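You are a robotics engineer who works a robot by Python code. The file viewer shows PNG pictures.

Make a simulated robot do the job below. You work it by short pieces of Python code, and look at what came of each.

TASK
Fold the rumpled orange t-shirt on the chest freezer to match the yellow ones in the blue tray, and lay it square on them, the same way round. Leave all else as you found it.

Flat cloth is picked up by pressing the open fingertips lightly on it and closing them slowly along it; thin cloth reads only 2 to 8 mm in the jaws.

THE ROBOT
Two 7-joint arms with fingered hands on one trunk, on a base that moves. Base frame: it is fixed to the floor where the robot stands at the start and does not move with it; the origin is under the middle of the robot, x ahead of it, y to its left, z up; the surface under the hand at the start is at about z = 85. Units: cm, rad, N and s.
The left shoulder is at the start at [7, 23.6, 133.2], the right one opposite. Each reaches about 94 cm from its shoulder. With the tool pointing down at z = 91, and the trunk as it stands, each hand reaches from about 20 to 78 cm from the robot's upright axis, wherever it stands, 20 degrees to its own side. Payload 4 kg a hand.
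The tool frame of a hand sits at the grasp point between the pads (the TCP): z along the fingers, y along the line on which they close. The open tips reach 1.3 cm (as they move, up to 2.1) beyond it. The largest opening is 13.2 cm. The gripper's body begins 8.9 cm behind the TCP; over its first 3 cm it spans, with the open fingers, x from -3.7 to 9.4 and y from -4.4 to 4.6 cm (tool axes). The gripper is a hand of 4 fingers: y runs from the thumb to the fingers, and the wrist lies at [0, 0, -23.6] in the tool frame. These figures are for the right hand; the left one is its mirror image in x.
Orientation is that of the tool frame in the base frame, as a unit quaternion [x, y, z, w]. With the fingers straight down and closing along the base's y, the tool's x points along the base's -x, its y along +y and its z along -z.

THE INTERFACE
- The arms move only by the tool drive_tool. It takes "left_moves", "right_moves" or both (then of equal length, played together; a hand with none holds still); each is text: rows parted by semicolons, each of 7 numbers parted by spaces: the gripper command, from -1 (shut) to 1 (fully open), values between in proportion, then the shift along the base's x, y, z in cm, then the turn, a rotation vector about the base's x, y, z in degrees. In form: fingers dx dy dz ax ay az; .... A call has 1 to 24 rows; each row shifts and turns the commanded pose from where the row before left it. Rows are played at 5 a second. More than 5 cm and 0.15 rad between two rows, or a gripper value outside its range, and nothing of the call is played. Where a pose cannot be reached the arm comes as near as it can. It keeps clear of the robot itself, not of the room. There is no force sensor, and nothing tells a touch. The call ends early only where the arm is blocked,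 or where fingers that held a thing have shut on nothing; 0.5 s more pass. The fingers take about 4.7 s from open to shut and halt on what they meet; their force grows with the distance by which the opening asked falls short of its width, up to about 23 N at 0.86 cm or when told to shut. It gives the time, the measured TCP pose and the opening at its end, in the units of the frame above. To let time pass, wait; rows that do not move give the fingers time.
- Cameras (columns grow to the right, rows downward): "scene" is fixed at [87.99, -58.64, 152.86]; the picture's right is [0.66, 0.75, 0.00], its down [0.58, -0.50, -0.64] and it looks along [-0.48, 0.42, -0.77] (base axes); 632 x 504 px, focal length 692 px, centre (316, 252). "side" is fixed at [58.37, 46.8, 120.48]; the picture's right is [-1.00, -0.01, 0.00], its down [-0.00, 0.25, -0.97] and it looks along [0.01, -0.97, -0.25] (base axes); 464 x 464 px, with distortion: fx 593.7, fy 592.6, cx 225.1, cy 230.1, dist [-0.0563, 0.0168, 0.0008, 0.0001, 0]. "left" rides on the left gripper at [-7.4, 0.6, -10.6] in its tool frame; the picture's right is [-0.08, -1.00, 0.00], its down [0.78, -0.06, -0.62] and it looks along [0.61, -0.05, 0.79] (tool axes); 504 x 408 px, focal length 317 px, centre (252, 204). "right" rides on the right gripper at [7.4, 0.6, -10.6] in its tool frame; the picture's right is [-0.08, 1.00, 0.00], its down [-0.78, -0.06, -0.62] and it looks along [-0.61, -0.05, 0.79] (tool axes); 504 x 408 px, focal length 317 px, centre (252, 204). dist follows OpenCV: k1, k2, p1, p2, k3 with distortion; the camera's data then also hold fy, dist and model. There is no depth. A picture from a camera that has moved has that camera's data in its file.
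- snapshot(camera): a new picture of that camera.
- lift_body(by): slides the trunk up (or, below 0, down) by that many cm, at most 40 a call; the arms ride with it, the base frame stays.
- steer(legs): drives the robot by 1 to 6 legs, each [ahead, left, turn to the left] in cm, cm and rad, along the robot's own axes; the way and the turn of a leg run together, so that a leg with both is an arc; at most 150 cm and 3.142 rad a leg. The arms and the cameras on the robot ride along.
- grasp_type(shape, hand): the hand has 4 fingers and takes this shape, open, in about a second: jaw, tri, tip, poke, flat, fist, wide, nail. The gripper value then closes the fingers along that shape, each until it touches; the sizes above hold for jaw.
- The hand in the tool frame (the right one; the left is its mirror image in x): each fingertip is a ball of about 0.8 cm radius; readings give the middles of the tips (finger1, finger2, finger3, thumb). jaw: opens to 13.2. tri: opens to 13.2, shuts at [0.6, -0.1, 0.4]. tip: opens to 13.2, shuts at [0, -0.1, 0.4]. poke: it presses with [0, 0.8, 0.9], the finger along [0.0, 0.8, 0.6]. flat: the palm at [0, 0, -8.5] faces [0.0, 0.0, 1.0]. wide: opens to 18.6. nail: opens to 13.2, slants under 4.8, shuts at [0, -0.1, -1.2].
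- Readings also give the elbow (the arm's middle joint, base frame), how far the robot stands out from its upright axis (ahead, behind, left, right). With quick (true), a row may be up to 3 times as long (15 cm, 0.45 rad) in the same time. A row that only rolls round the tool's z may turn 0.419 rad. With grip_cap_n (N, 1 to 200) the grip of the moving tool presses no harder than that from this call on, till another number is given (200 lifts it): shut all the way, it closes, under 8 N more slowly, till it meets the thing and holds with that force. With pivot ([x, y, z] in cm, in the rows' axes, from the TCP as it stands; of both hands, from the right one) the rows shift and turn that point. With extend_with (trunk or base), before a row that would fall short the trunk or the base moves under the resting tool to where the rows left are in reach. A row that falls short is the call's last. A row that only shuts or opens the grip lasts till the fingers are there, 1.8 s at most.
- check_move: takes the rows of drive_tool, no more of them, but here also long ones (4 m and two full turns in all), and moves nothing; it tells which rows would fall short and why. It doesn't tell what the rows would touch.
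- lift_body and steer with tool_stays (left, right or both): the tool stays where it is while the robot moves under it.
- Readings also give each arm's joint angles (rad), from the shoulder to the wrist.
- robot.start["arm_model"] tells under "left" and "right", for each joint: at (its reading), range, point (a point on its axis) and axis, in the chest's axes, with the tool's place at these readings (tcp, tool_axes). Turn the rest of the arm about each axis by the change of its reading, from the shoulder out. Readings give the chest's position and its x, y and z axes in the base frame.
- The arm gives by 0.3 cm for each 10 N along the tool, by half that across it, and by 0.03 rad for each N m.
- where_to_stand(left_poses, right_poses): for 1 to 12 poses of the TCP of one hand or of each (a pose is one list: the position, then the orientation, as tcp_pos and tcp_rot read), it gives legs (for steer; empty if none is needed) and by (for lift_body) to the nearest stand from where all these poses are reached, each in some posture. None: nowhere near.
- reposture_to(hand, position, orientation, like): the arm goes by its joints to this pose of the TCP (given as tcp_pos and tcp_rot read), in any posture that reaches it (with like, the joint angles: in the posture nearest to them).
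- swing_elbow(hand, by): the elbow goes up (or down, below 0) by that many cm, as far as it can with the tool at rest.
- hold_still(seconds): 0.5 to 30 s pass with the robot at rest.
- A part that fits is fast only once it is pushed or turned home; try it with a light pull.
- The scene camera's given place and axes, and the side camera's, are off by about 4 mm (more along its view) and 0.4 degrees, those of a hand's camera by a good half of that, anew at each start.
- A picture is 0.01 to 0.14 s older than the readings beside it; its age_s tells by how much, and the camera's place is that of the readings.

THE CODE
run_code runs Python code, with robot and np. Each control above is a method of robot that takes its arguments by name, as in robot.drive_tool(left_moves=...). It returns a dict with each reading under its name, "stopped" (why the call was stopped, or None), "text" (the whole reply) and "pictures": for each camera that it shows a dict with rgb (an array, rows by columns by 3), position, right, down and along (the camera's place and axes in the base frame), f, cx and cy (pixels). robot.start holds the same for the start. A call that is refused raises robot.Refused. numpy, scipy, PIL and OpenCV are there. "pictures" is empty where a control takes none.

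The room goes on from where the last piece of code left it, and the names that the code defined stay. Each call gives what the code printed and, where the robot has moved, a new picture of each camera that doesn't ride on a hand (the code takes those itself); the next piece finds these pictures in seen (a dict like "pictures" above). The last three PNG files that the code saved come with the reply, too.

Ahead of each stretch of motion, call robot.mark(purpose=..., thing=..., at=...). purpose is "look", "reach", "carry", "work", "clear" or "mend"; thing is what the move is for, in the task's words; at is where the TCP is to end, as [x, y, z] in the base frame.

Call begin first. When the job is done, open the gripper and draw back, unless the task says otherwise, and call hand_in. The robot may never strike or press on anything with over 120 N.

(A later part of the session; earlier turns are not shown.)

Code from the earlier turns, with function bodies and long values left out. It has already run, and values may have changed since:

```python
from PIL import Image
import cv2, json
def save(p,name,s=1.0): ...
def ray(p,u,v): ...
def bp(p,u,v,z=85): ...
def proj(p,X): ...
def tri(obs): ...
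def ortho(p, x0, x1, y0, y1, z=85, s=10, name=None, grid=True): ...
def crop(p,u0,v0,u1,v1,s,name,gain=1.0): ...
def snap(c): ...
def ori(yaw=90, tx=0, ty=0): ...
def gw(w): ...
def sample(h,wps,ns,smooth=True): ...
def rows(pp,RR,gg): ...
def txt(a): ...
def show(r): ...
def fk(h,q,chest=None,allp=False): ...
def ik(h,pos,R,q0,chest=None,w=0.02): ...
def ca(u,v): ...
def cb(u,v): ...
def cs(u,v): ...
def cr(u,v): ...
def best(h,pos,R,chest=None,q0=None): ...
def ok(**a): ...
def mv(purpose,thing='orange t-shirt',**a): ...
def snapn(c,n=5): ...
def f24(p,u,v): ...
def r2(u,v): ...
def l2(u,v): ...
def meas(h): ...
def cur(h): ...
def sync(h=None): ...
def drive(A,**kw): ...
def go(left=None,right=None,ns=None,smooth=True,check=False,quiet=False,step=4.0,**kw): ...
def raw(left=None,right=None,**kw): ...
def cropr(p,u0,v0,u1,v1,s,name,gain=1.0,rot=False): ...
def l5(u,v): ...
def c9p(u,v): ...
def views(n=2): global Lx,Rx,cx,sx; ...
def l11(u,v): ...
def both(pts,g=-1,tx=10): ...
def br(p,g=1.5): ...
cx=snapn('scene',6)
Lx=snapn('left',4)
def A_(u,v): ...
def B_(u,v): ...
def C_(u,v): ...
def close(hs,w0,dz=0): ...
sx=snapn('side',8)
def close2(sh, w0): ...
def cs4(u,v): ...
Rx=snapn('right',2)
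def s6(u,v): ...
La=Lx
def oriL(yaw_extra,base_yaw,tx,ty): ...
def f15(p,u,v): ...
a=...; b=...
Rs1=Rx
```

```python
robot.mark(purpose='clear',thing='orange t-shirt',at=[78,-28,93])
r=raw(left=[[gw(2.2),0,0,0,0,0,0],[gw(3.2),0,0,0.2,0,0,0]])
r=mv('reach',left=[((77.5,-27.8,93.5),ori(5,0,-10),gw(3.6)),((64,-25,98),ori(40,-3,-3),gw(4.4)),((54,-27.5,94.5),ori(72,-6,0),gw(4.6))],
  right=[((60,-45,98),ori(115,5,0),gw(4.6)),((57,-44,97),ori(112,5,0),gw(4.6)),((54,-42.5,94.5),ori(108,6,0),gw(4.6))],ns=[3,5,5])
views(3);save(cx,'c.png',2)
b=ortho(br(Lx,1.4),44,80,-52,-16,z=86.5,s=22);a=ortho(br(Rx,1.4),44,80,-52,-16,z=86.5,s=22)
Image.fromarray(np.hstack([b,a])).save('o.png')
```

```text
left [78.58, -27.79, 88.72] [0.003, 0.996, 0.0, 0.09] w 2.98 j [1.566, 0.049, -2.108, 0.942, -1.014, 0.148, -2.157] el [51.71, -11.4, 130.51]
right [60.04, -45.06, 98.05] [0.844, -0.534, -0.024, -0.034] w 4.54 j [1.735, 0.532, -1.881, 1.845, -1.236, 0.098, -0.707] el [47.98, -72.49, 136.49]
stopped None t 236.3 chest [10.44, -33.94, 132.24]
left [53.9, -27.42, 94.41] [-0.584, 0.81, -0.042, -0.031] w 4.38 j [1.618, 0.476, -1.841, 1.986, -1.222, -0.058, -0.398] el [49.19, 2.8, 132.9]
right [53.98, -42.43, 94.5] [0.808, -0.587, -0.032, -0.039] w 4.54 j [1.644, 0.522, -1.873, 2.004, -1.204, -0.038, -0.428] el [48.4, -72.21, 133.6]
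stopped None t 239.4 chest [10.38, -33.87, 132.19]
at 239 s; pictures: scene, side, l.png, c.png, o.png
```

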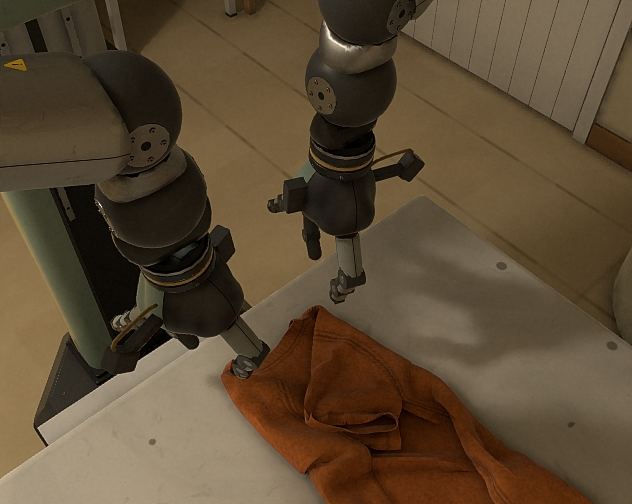

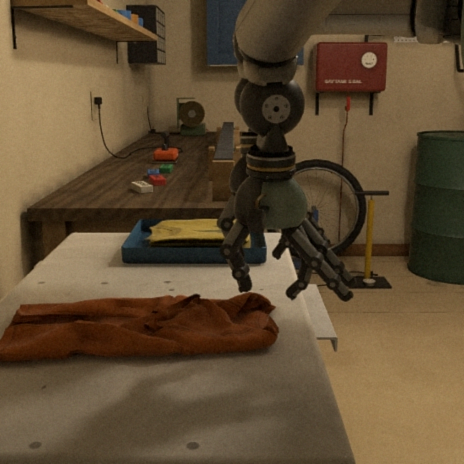

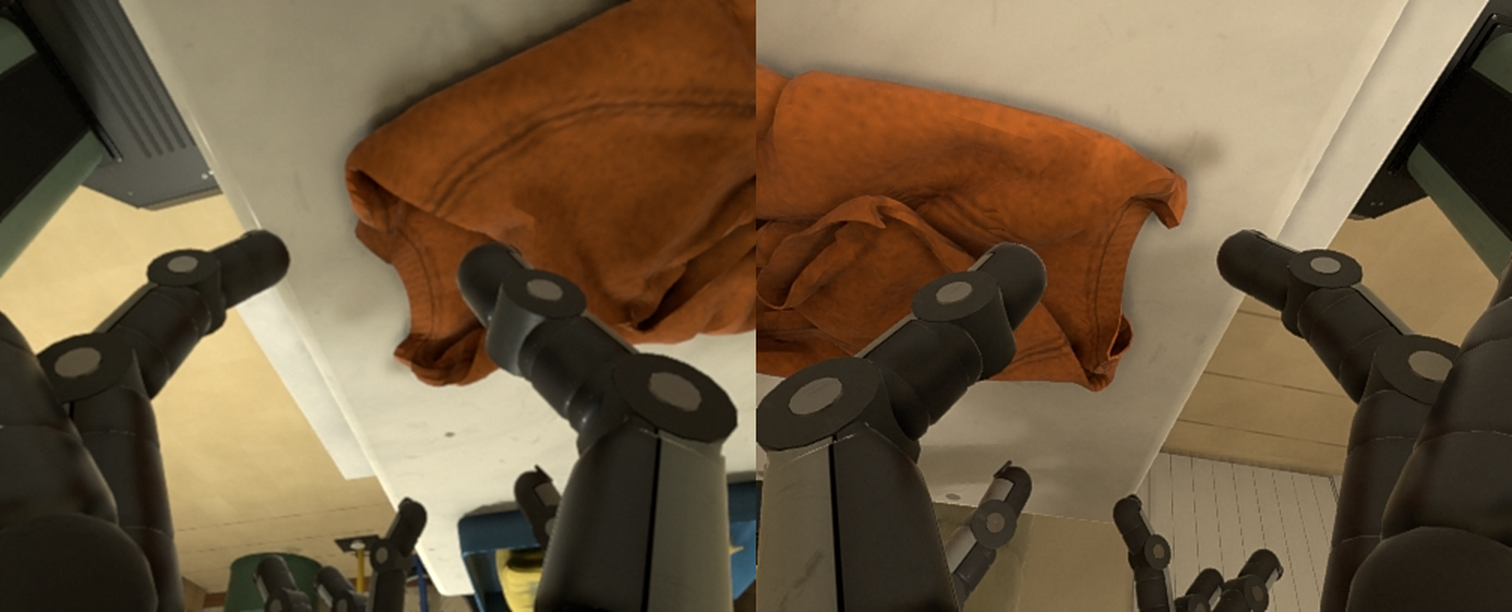

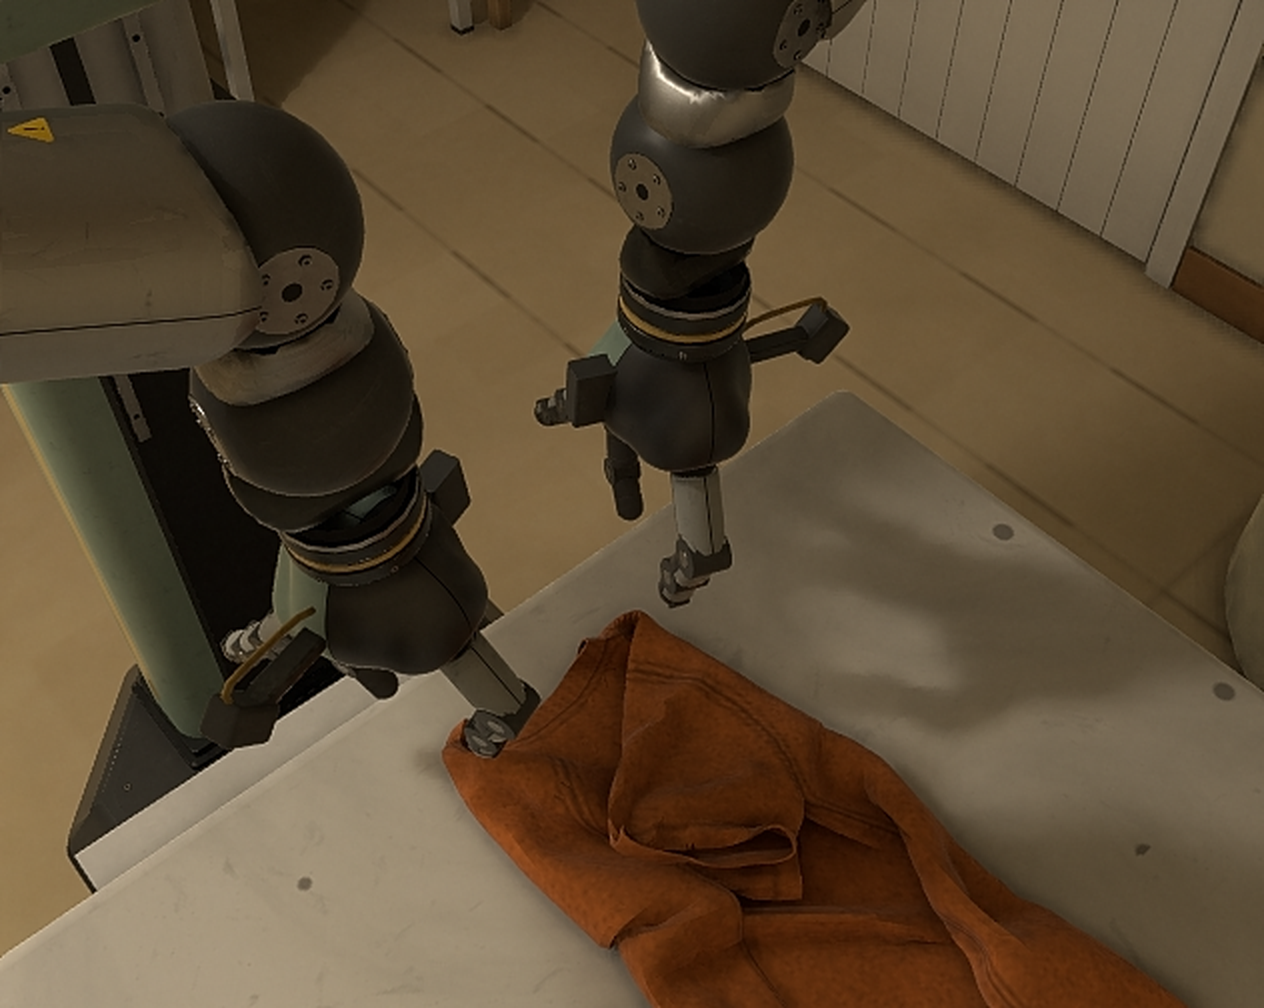

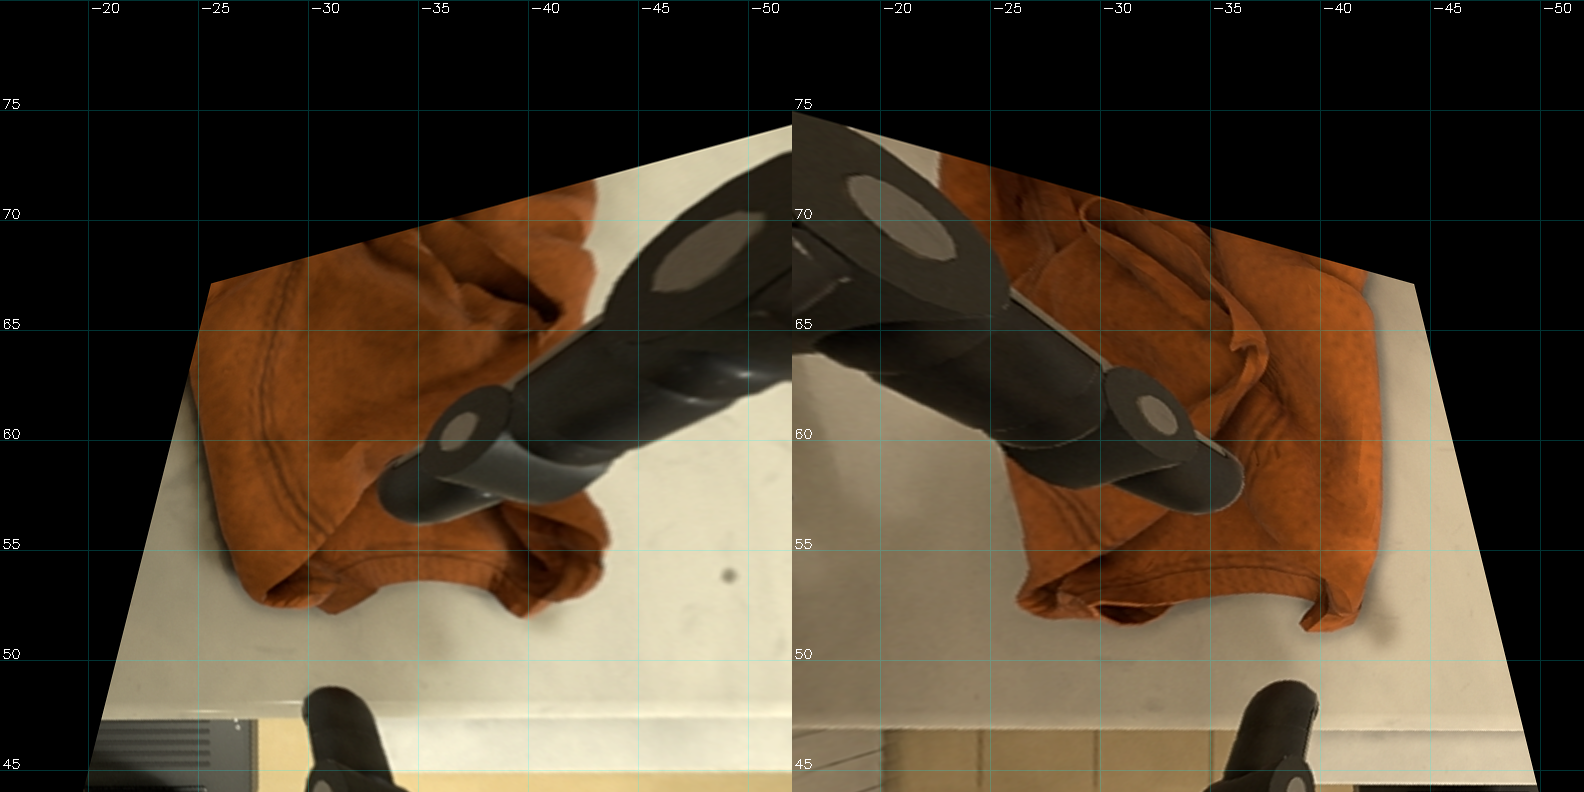

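```python
L2,R2,C2,S2=Lx,Rx,cx,sx
def cr(p,u0,v0,u1,v1,W,g=1.5):
    s=W/(u1-u0)
    im=Image.fromarray(np.clip(p['rgb'][v0:v1,u0:u1]*g,0,255).astype(np.uint8)).resize((W,int((v1-v0)*s)),Image.LANCZOS)
    a=np.array(im)
    for u in range((u0+19)//20*20,u1,20): cv2.putText(a,str(u),(int((u-u0+.5)*s)-12,12),0,0.4,(255,255,255),1);cv2.line(a,(int((u-u0+.5)*s),14),(int((u-u0+.5)*s),22),(255,255,255),1)
    for v in range((v0+19)//20*20,v1,20): cv2.putText(a,str(v),(0,int((v-v0+.5)*s)+4),0,0.4,(255,255,255),1);cv2.line(a,(26,int((v-v0+.5)*s)),(34,int((v-v0+.5)*s)),(255,255,255),1)
    return a
A=np.hstack([cr(Lx,210,80,350,280,560),cr(Rx,170,70,310,270,560)])
Image.fromarray(A).save('l.png')
B=np.hstack([cr(La,160,240,340,330,720),cr(sx,200,275,300,365,360,2)[:360],cr(Rs1,230,100,350,220,360)])
Image.fromarray(B).save('s.png')
```

```text
Traceback (most recent call last):
  File "code98", line 11, in <module>
    B=np.hstack([cr(La,160,240,340,330,720),cr(sx,200,275,300,365,360,2)[:360],cr(Rs1,230,100,350,220,360)])
ValueError: all the input array dimensions except for the concatenation axis must match exactly, but along dimension 0, the array at index 0 has size 360 and the array at index 1 has size 324
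at 239 s; pictures: l.png
```

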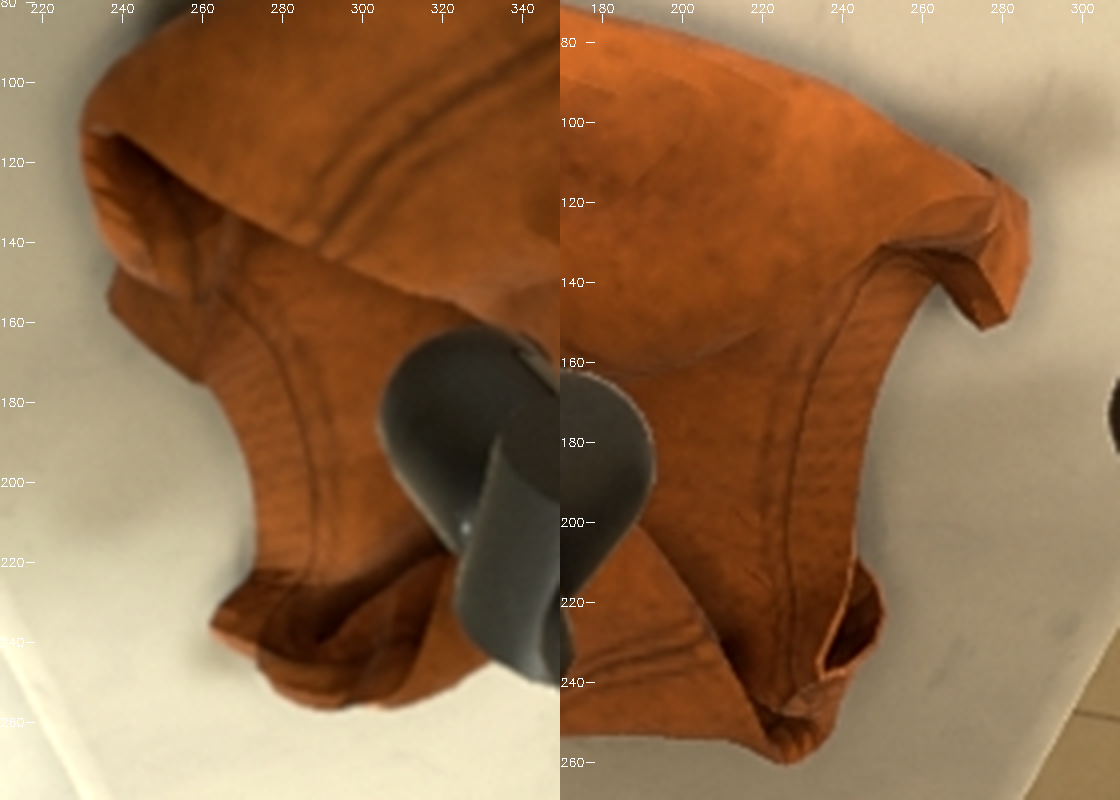

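```python
for nm,a,b in [('R collar tip',(262,236),(274,151)),('R loop near',(276,247),(285,130)),('R top',(305,255),(250,131)),('L corner',(234,113),(226,259)),('L seam',(289,141),(207,229)),('L tip',(236,154),(250,224))]:
    print(nm,tri([(L2,*a),(R2,*b)]))
B=np.hstack([cr(La,160,240,340,340,720),cr(sx,200,270,300,370,400,2)])
Image.fromarray(B).save('s.png')
for xh,ty in [(68,25),(70,20),(72,15),(72,20),(74,15),(76,10),(76,5)]:
    print(xh,ty,ok(left=[((xh,-26,89.5),ori(95,-6,ty),-1)],right=[((xh,-42,89.5),ori(85,6,ty),-1)],ns=[10]))
for xh,z in [(38,97),(35,95)]:
    print(xh,ok(left=[((xh,-26,z),ori(80,-6,0),-1)],right=[((xh,-42,z),ori(100,6,0),-1)],ns=[10]))
```

```text
R collar tip (array([ 51.91, -39.33,  86.81]), [0.08, 0.08])
R loop near (array([ 52.26, -41.1 ,  86.94]), [0.61, 0.61])
R top (array([ 54.54, -41.18,  88.17]), [0.68, 0.68])
L corner (array([ 52.89, -27.61,  87.34]), [0.04, 0.04])
L seam (array([ 55.37, -30.61,  86.87]), [0.34, 0.34])
L tip (array([ 51.77, -31.28,  86.05]), [0.22, 0.22])
10 right hand would fall short: row 10 (row 10: joint 3 at its end (1 is at the shoulder); short by 0.5 cm and 0.017 rad; another posture of the arm reaches the last pose; with extend_with the robot looks for a place from which the rows are in reach)
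left fingertips at the last pose, as now bent (base frame): [[59.0, -24.2, 94.8], [64.9, -26.2, 90.2], [59.5, -28.7, 94.9], [70.8, -25.8, 87.6]]
right fingertips at the last pose, as now bent (base frame): [[59.2, -43.8, 94.6], [65.0, -41.8, 90.3], [59.6, -39.2, 95.2], [70.8, -42.2, 87.7]]

68 25 False
70 20 True
72 15 True
10 left hand would fall short: row 10 (row 10: joint 3 at its end (1 is at the shoulder); short by 1.1 cm and 0.035 rad; another posture of the arm reaches the last pose; with extend_with the robot looks for a place from which the rows are in reach)
right hand would fall short: row 10 (row 10: joint 3 at its end (1 is at the shoulder); short by 1.3 cm and 0.035 rad; another posture of the arm reaches the last pose; with extend_with the robot looks for a place from which the rows are in reach)
left fingertips at the last pose, as now bent (base frame): [[62.5, -24.2, 94.0], [68.9, -26.2, 89.9], [63.1, -28.8, 94.1], [74.9, -25.8, 87.9]]
right fingertips at the last pose, as now bent (base frame): [[62.8, -43.7, 93.8], [68.9, -41.7, 90.0], [63.1, -39.2, 94.4], [75.0, -42.2, 88.0]]

72 20 False
10 left hand would fall short: row 10 (row 10: joint 3 at its end (1 is at the shoulder); short by 0.7 cm and 0.017 rad; another posture of the arm reaches the last pose; with extend_with the robot looks for a place from which the rows are in reach)
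right hand would fall short: row 10 (row 10: joint 3 at its end (1 is at the shoulder); short by 0.8 cm and 0.017 rad; another posture of the arm reaches the last pose; with extend_with the robot looks for a place from which the rows are in reach)
left fingertips at the last pose, as now bent (base frame): [[64.2, -24.3, 93.1], [70.8, -26.2, 89.7], [64.8, -28.8, 93.4], [77.0, -25.8, 88.1]]
right fingertips at the last pose, as now bent (base frame): [[64.5, -43.7, 93.0], [70.9, -41.7, 89.8], [64.8, -39.1, 93.6], [77.1, -42.2, 88.2]]

74 15 False
10 right hand would fall short: row 10 (row 10: joint 3 at its end (1 is at the shoulder); short by 0.3 cm and 0.0 rad; another posture of the arm reaches the last pose; with extend_with the robot looks for a place from which the rows are in reach)
left fingertips at the last pose, as now bent (base frame): [[65.9, -24.3, 92.3], [72.8, -26.3, 89.4], [66.5, -28.9, 92.5], [79.1, -25.8, 88.4]]
right fingertips at the last pose, as now bent (base frame): [[66.2, -43.6, 92.2], [72.9, -41.7, 89.5], [66.5, -39.1, 92.8], [79.2, -42.2, 88.5]]

76 10 False
76 5 True
38 True
10 left hand would fall short: row 10 (row 10: joint 4, 5 at its end (1 is at the shoulder); short by 1.6 cm and 0.017 rad; the last pose is in reach with the trunk moved by 5.0 cm; with extend_with the robot looks for a place from which the rows are in reach)
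right hand would fall short: row 10 (row 10: joint 4, 5 at its end (1 is at the shoulder); short by 1.6 cm and 0.017 rad; the last pose is in reach with the trunk moved by 5.0 cm; with extend_with the robot looks for a place from which the rows are in reach)
left fingertips at the last pose, as now bent (base frame): [[25.2, -21.8, 95.7], [31.9, -25.5, 94.3], [24.6, -26.3, 96.1], [38.2, -26.6, 94.6]]
right fingertips at the last pose, as now bent (base frame): [[25.6, -46.1, 95.6], [32.0, -42.5, 94.4], [24.6, -41.7, 96.3], [38.3, -41.4, 94.7]]

35 False
at 239 s; pictures: scene, side, s.png
```

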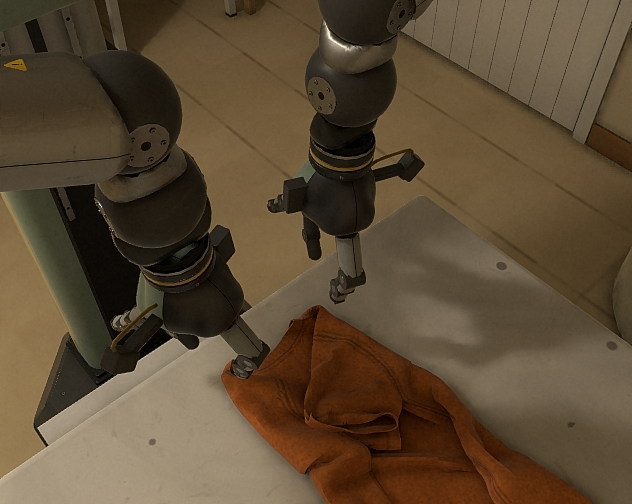

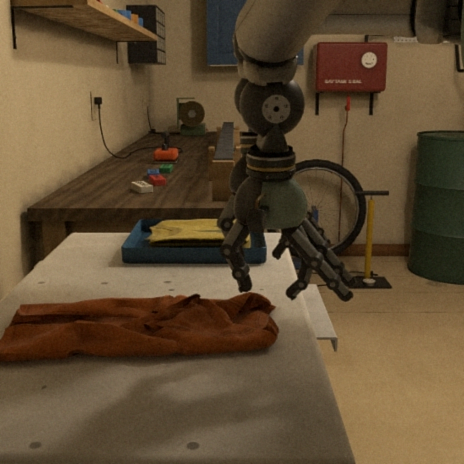

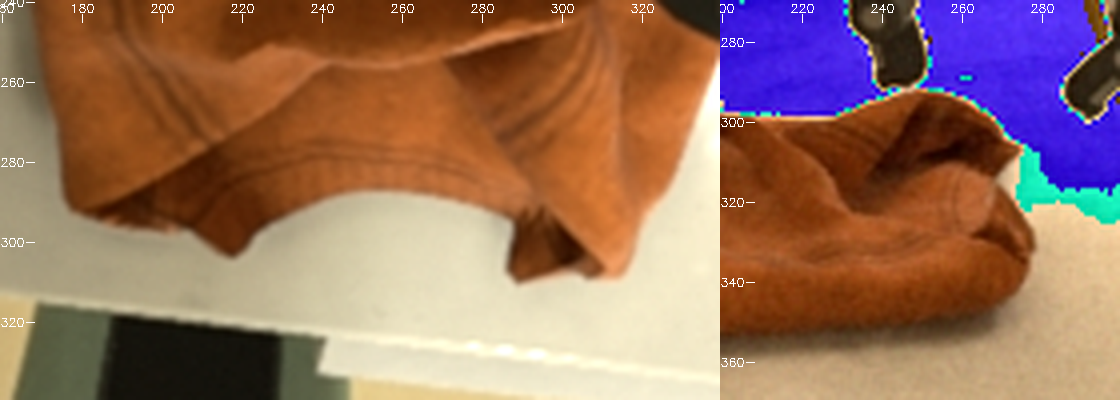

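```python
r=mv('reach',left=[((53.7,-27.8,90.5),ori(58,-2,0),gw(4.0)),((53.6,-27.8,87.0),ori(55,0,0),gw(4.0))],
  right=[((54.7,-41.7,91),ori(128,2,0),gw(4.0)),((54.7,-41.7,87.6),ori(135,0,0),gw(4.0))],ns=[4,4])
views(3);print(r['left_fingertips'],r['right_fingertips'])
```

```text
left [53.6, -27.81, 86.96] [-0.46, 0.888, 0.003, 0.002] w 3.93 j [1.539, 0.318, -1.981, 1.836, -1.178, -0.14, -0.686] el [50.82, -2.3, 129.81]
right [54.71, -41.74, 87.64] [0.924, -0.383, 0.0, 0.005] w 3.96 j [1.588, 0.346, -2.019, 1.836, -1.147, -0.098, -0.892] el [50.49, -66.59, 131.31]
stopped None t 242.3 chest [10.39, -33.9, 132.06]
[[-2.39, 9.96, -0.99], [0.04, 2.78, 0.49], [2.22, 10.06, -1.03], [0.02, -2.97, 0.39]] [[2.32, 10.24, -1.19], [0.0, 2.75, 0.51], [-2.32, 10.16, -1.23], [0.03, -2.95, 0.45]]
at 242 s; pictures: scene, side, l.png
```

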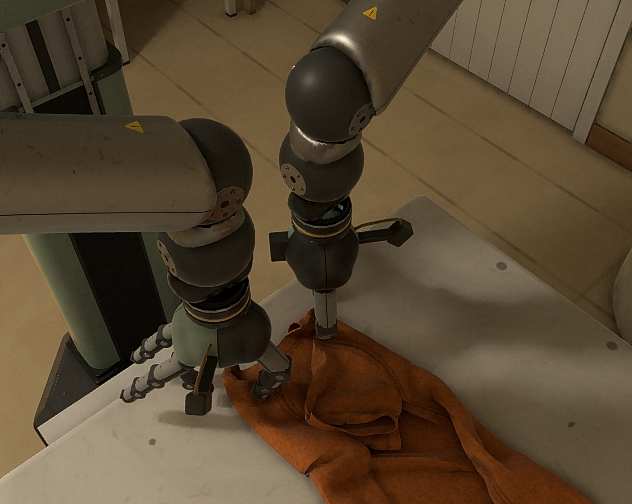

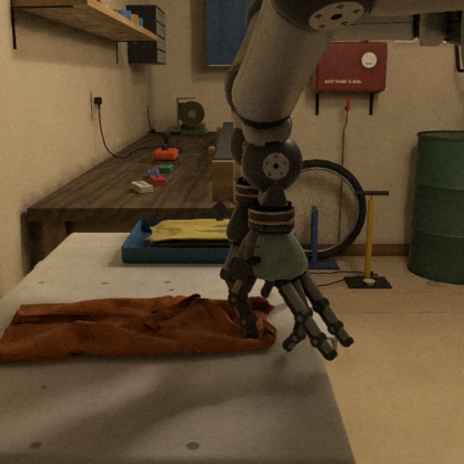

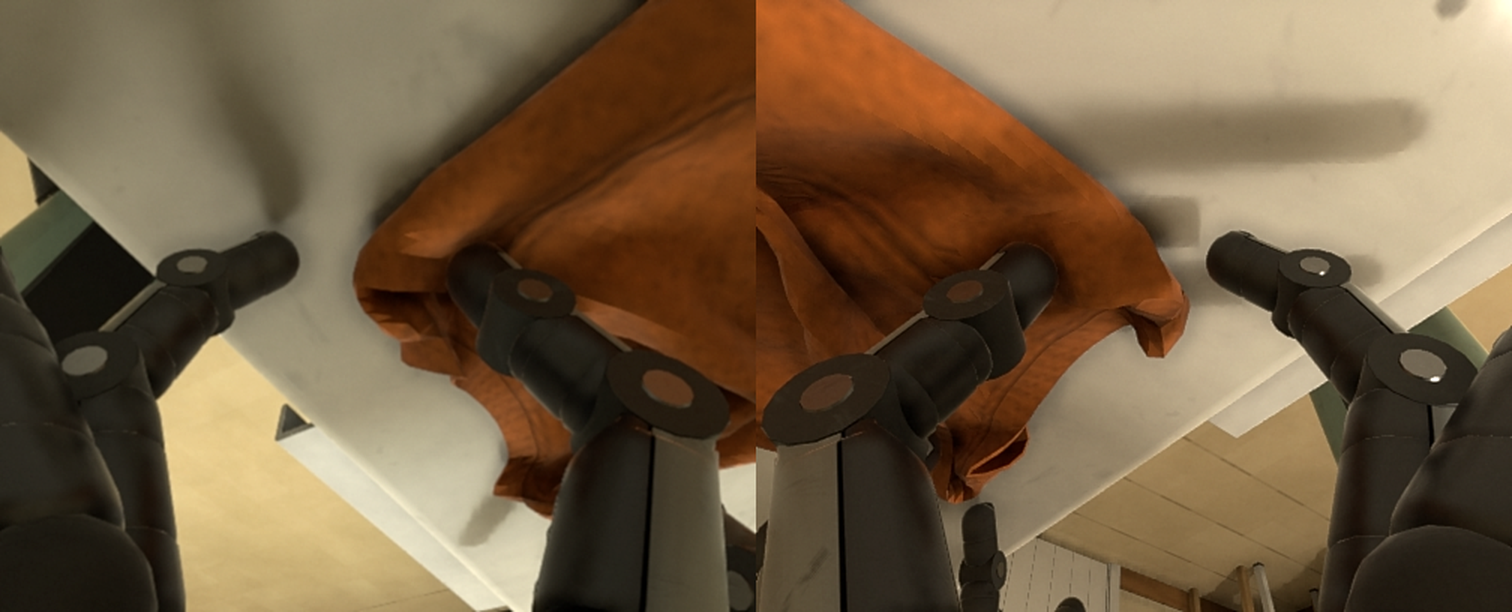

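```python
robot.mark(purpose='reach',thing='orange t-shirt',at=[54.6,-41.8,87.5])
A=lambda dx,dy,dz:[[gw(w),dx/3,dy/3,dz/3,0,0,0] for w in (3.2,2.4,1.6)]+[[-1,0,0,0,0,0,0]]*2
r=raw(left=A(0.2,-0.15,-0.25),right=A(-0.1,-0.1,-0.1))
r=mv('work',left=[((52.3,-27.2,92),ori(62,-3,0),-1)],right=[((52.6,-43.2,92.3),ori(122,3,0),-1)],ns=[5])
views(3);save(cx,'c.png',2)
```

```text
left [53.85, -28.0, 86.85] [-0.46, 0.888, 0.002, 0.002] w 0.06 j [1.538, 0.314, -1.981, 1.826, -1.173, -0.14, -0.691] el [50.78, -2.4, 129.69]
right [54.59, -41.8, 87.52] [0.924, -0.383, 0.0, 0.005] w 0.0 j [1.587, 0.347, -2.021, 1.84, -1.145, -0.101, -0.892] el [50.52, -66.71, 131.2]
stopped None t 245.6 chest [10.38, -33.91, 132.06]
left [52.28, -27.13, 91.9] [-0.511, 0.859, -0.02, -0.012] w 0.04 j [1.602, 0.421, -1.901, 1.991, -1.222, -0.103, -0.522] el [49.88, 1.11, 132.1]
right [52.59, -43.24, 92.35] [0.875, -0.483, -0.012, -0.02] w 0.0 j [1.644, 0.483, -1.939, 2.023, -1.194, -0.086, -0.627] el [48.89, -71.1, 133.3]
stopped None t 247.1 chest [10.35, -33.9, 132.06]
at 247 s; pictures: scene, side, l.png, c.png
```

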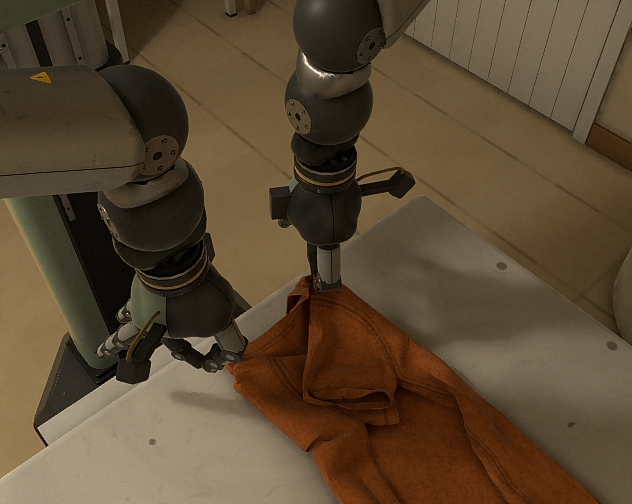

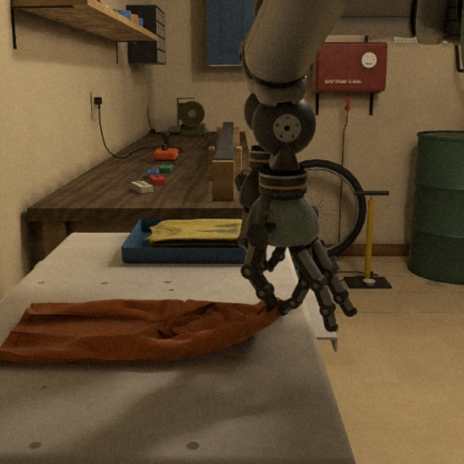

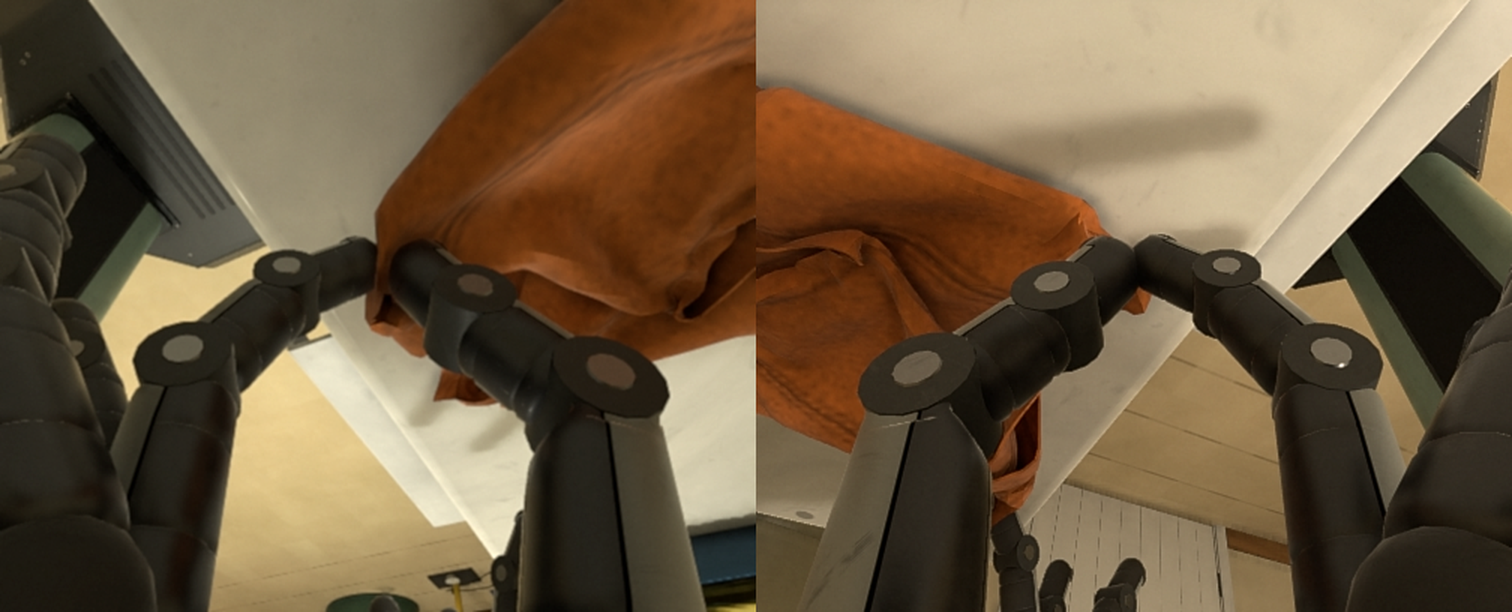

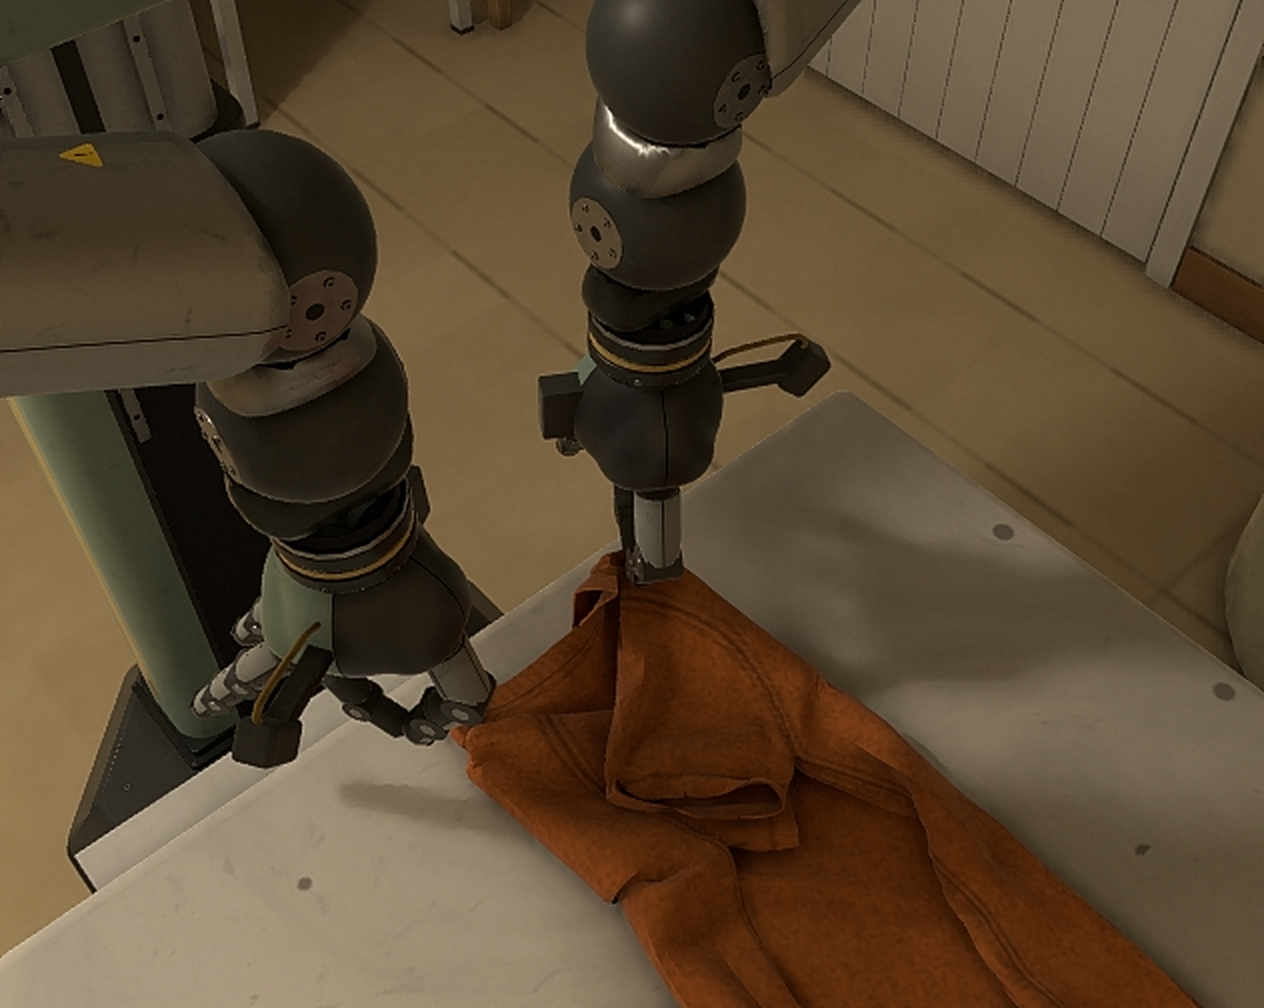

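```python
robot.mark(purpose='mend',thing='orange t-shirt',at=[52.6,-43.2,92.3])
r=raw(right=[[gw(2.5),0,0,0,0,0,0],[gw(4.2),0,0,0,0,0,0]])
views(3)
A=np.hstack([cr(Lx,250,190,370,310,480),cr(Rx,160,100,280,220,480),cr(cx,205,325,265,385,480)])
Image.fromarray(A).save('c.png')
b=ortho(br(cx,1.4),44,80,-52,-16,z=86.5,s=22);a=ortho(br(Rx,1.4),44,80,-52,-16,z=86.5,s=22)
Image.fromarray(np.hstack([b,a])).save('o.png')
```

```text
left [52.3, -27.15, 91.87] [-0.51, 0.86, -0.02, -0.013] w 0.04 j [1.602, 0.421, -1.901, 1.99, -1.222, -0.103, -0.524] el [49.88, 1.11, 132.1]
right [52.62, -43.23, 92.32] [0.875, -0.483, -0.012, -0.02] w 4.19 j [1.644, 0.483, -1.941, 2.023, -1.194, -0.086, -0.628] el [48.9, -71.0, 133.3]
stopped None t 249.1 chest [10.39, -33.9, 132.06]
at 249 s; pictures: scene, side, l.png, c.png, o.png
```

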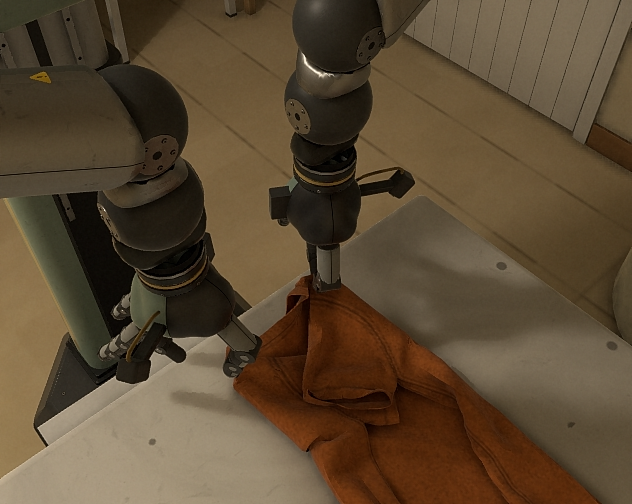

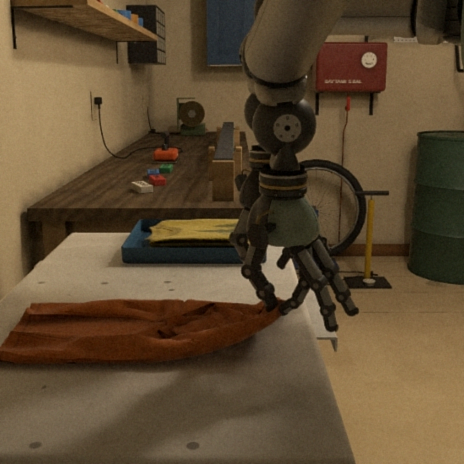

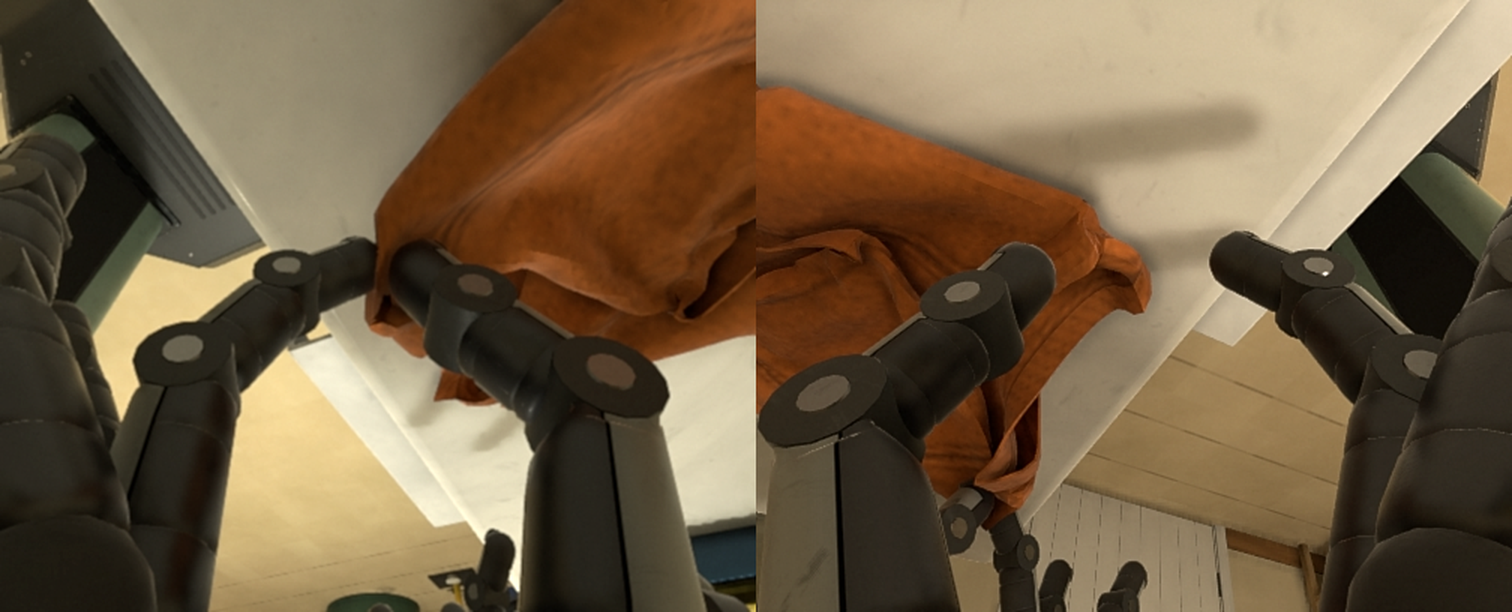

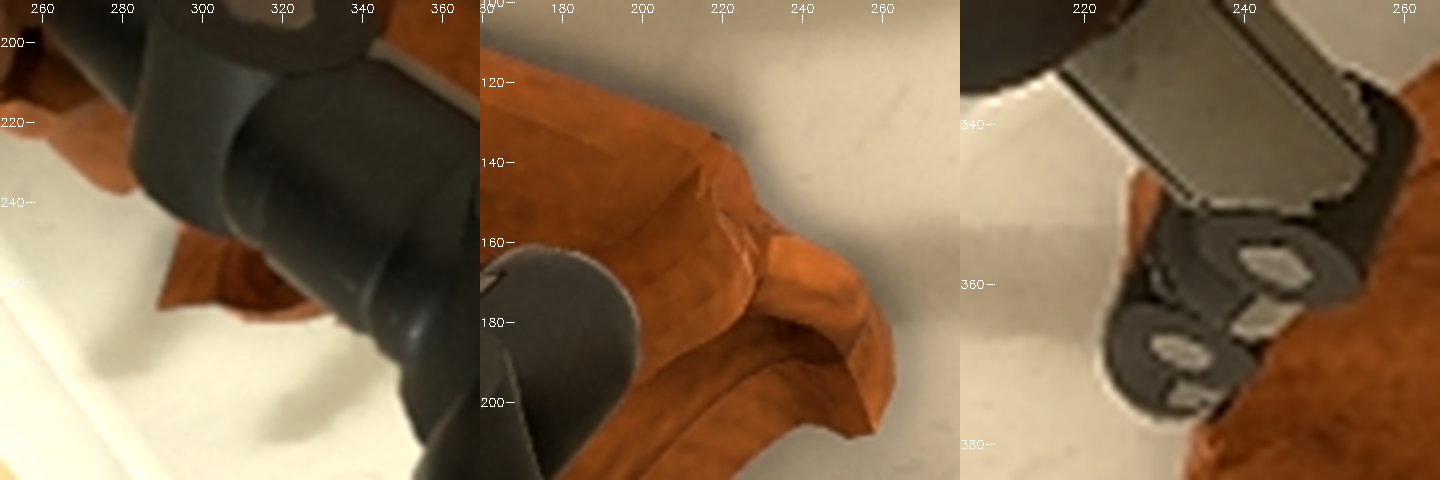

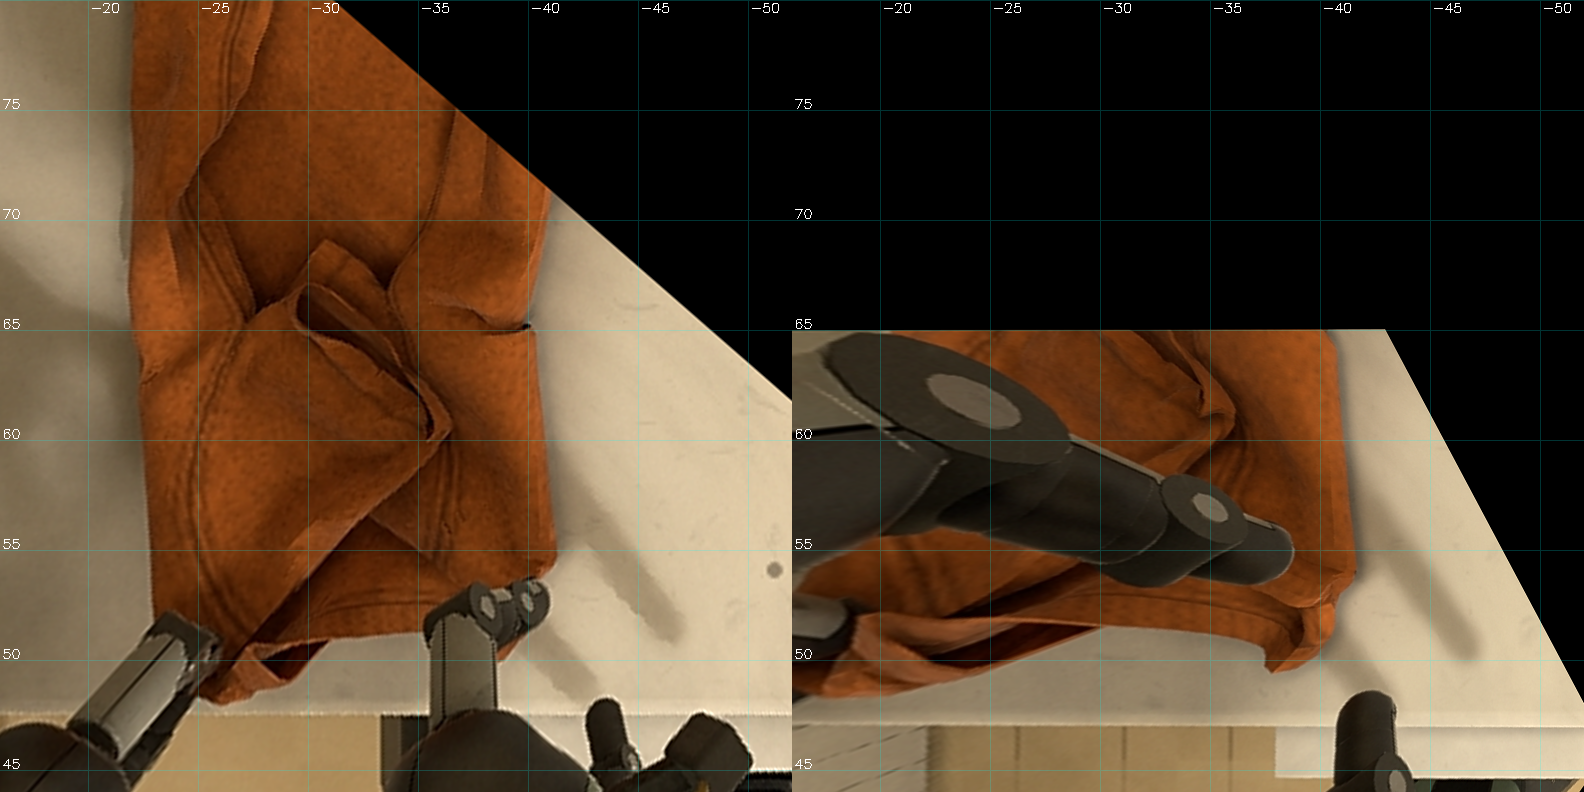

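```python
r=mv('mend',right=[((53.5,-41.0,89),ori(136,0,0),gw(4.2)),((53.5,-40.8,86.3),ori(140,0,0),gw(4.2))],ns=[3,3])
views(3);print(r['right_fingertips'])
```

```text
left [52.3, -27.18, 91.91] [-0.51, 0.86, -0.02, -0.013] w 0.04 j [1.602, 0.419, -1.901, 1.988, -1.222, -0.103, -0.524] el [49.89, 1.0, 132.1]
right [53.55, -40.72, 86.61] [0.94, -0.342, 0.001, 0.001] w 4.24 j [1.559, 0.325, -2.021, 1.847, -1.138, -0.136, -0.949] el [50.61, -65.9, 130.3]
stopped None t 250.7 chest [10.31, -33.86, 132.07]
[[2.32, 9.69, -0.72], [0.03, 2.92, 0.5], [-2.35, 10.19, -1.22], [0.01, -2.99, 0.32]]
at 251 s; pictures: scene, side, l.png
```

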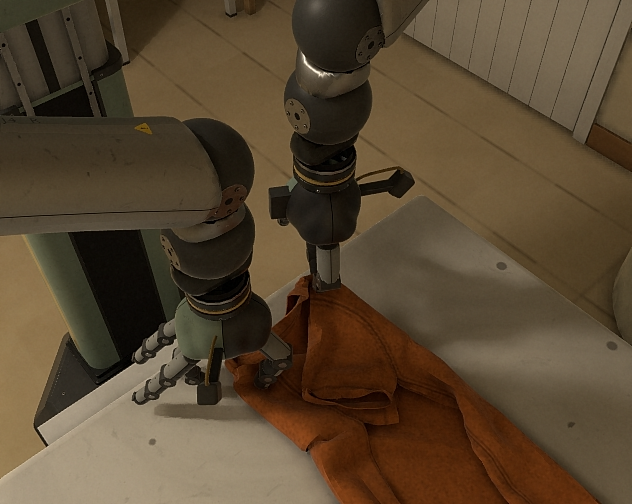

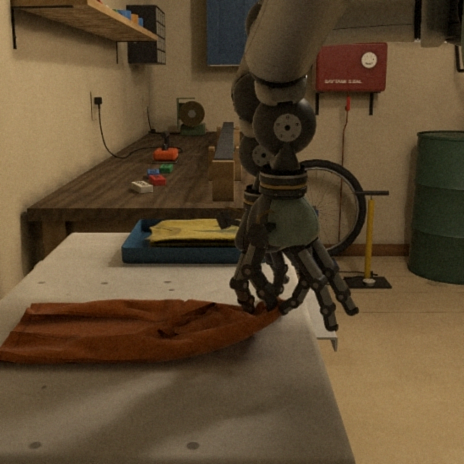

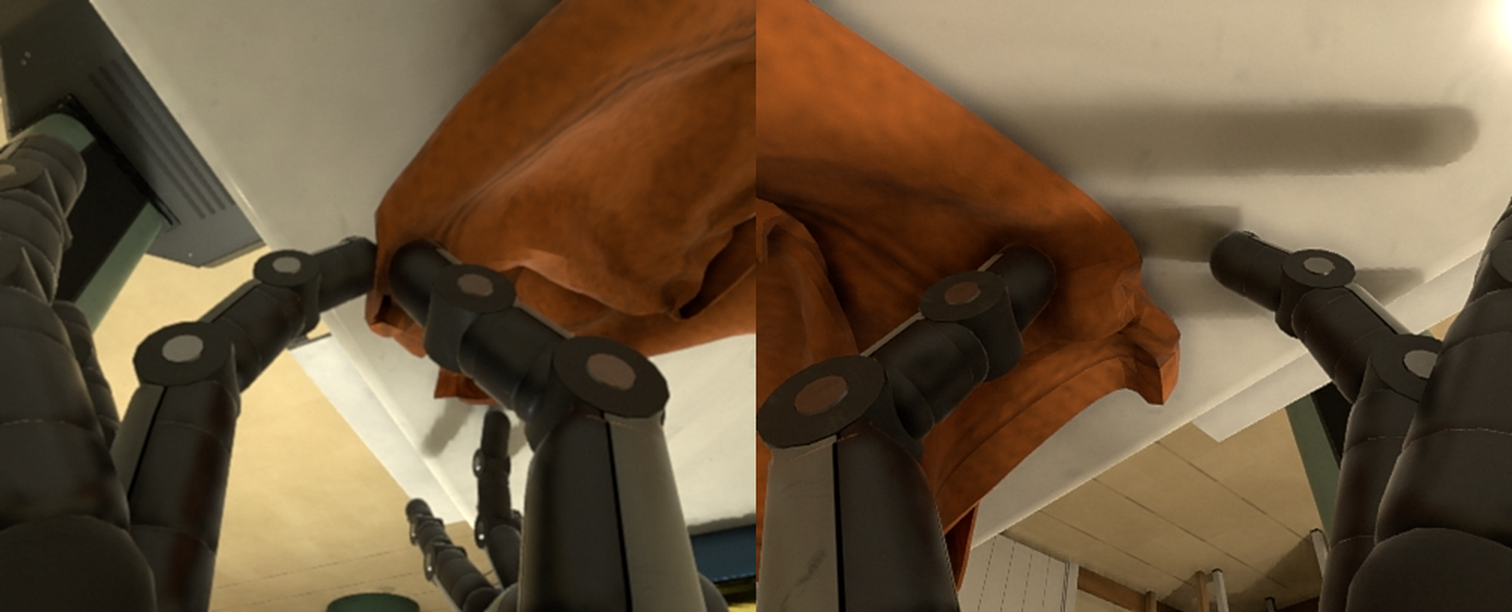

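```python
r=close2({'right':(0.45,0.55)},4.2)
r=mv('mend',right=[((53,-42.0,91.8),ori(128,3,0),-1)],ns=[5])
views(3);save(cx,'c.png',2)
```

```text
left [52.31, -27.16, 91.9] [-0.51, 0.86, -0.02, -0.013] w 0.04 j [1.602, 0.419, -1.901, 1.988, -1.222, -0.101, -0.524] el [49.89, 1.0, 132.1]
right [54.06, -40.07, 86.59] [0.94, -0.342, 0.001, 0.0] w 0.27 j [1.557, 0.307, -2.016, 1.82, -1.138, -0.126, -0.956] el [50.79, -65.3, 130.3]
stopped None t 253.8 chest [10.33, -33.82, 132.06]
right [[2.26, 8.82, -0.06], [-0.02, 0.28, 0.48], [-2.29, 8.69, 0.06], [-0.03, -1.43, 0.28]]
left [52.31, -27.17, 91.91] [-0.51, 0.86, -0.02, -0.013] w 0.04 j [1.599, 0.419, -1.902, 1.986, -1.22, -0.105, -0.525] el [49.89, 0.99, 132.2]
right [53.06, -42.0, 91.85] [0.899, -0.437, -0.012, -0.02] w 0.26 j [1.634, 0.442, -1.946, 1.983, -1.182, -0.084, -0.728] el [49.48, -69.7, 133.11]
stopped None t 255.4 chest [10.4, -33.86, 132.21]
at 255 s; pictures: scene, side, l.png, c.png
```

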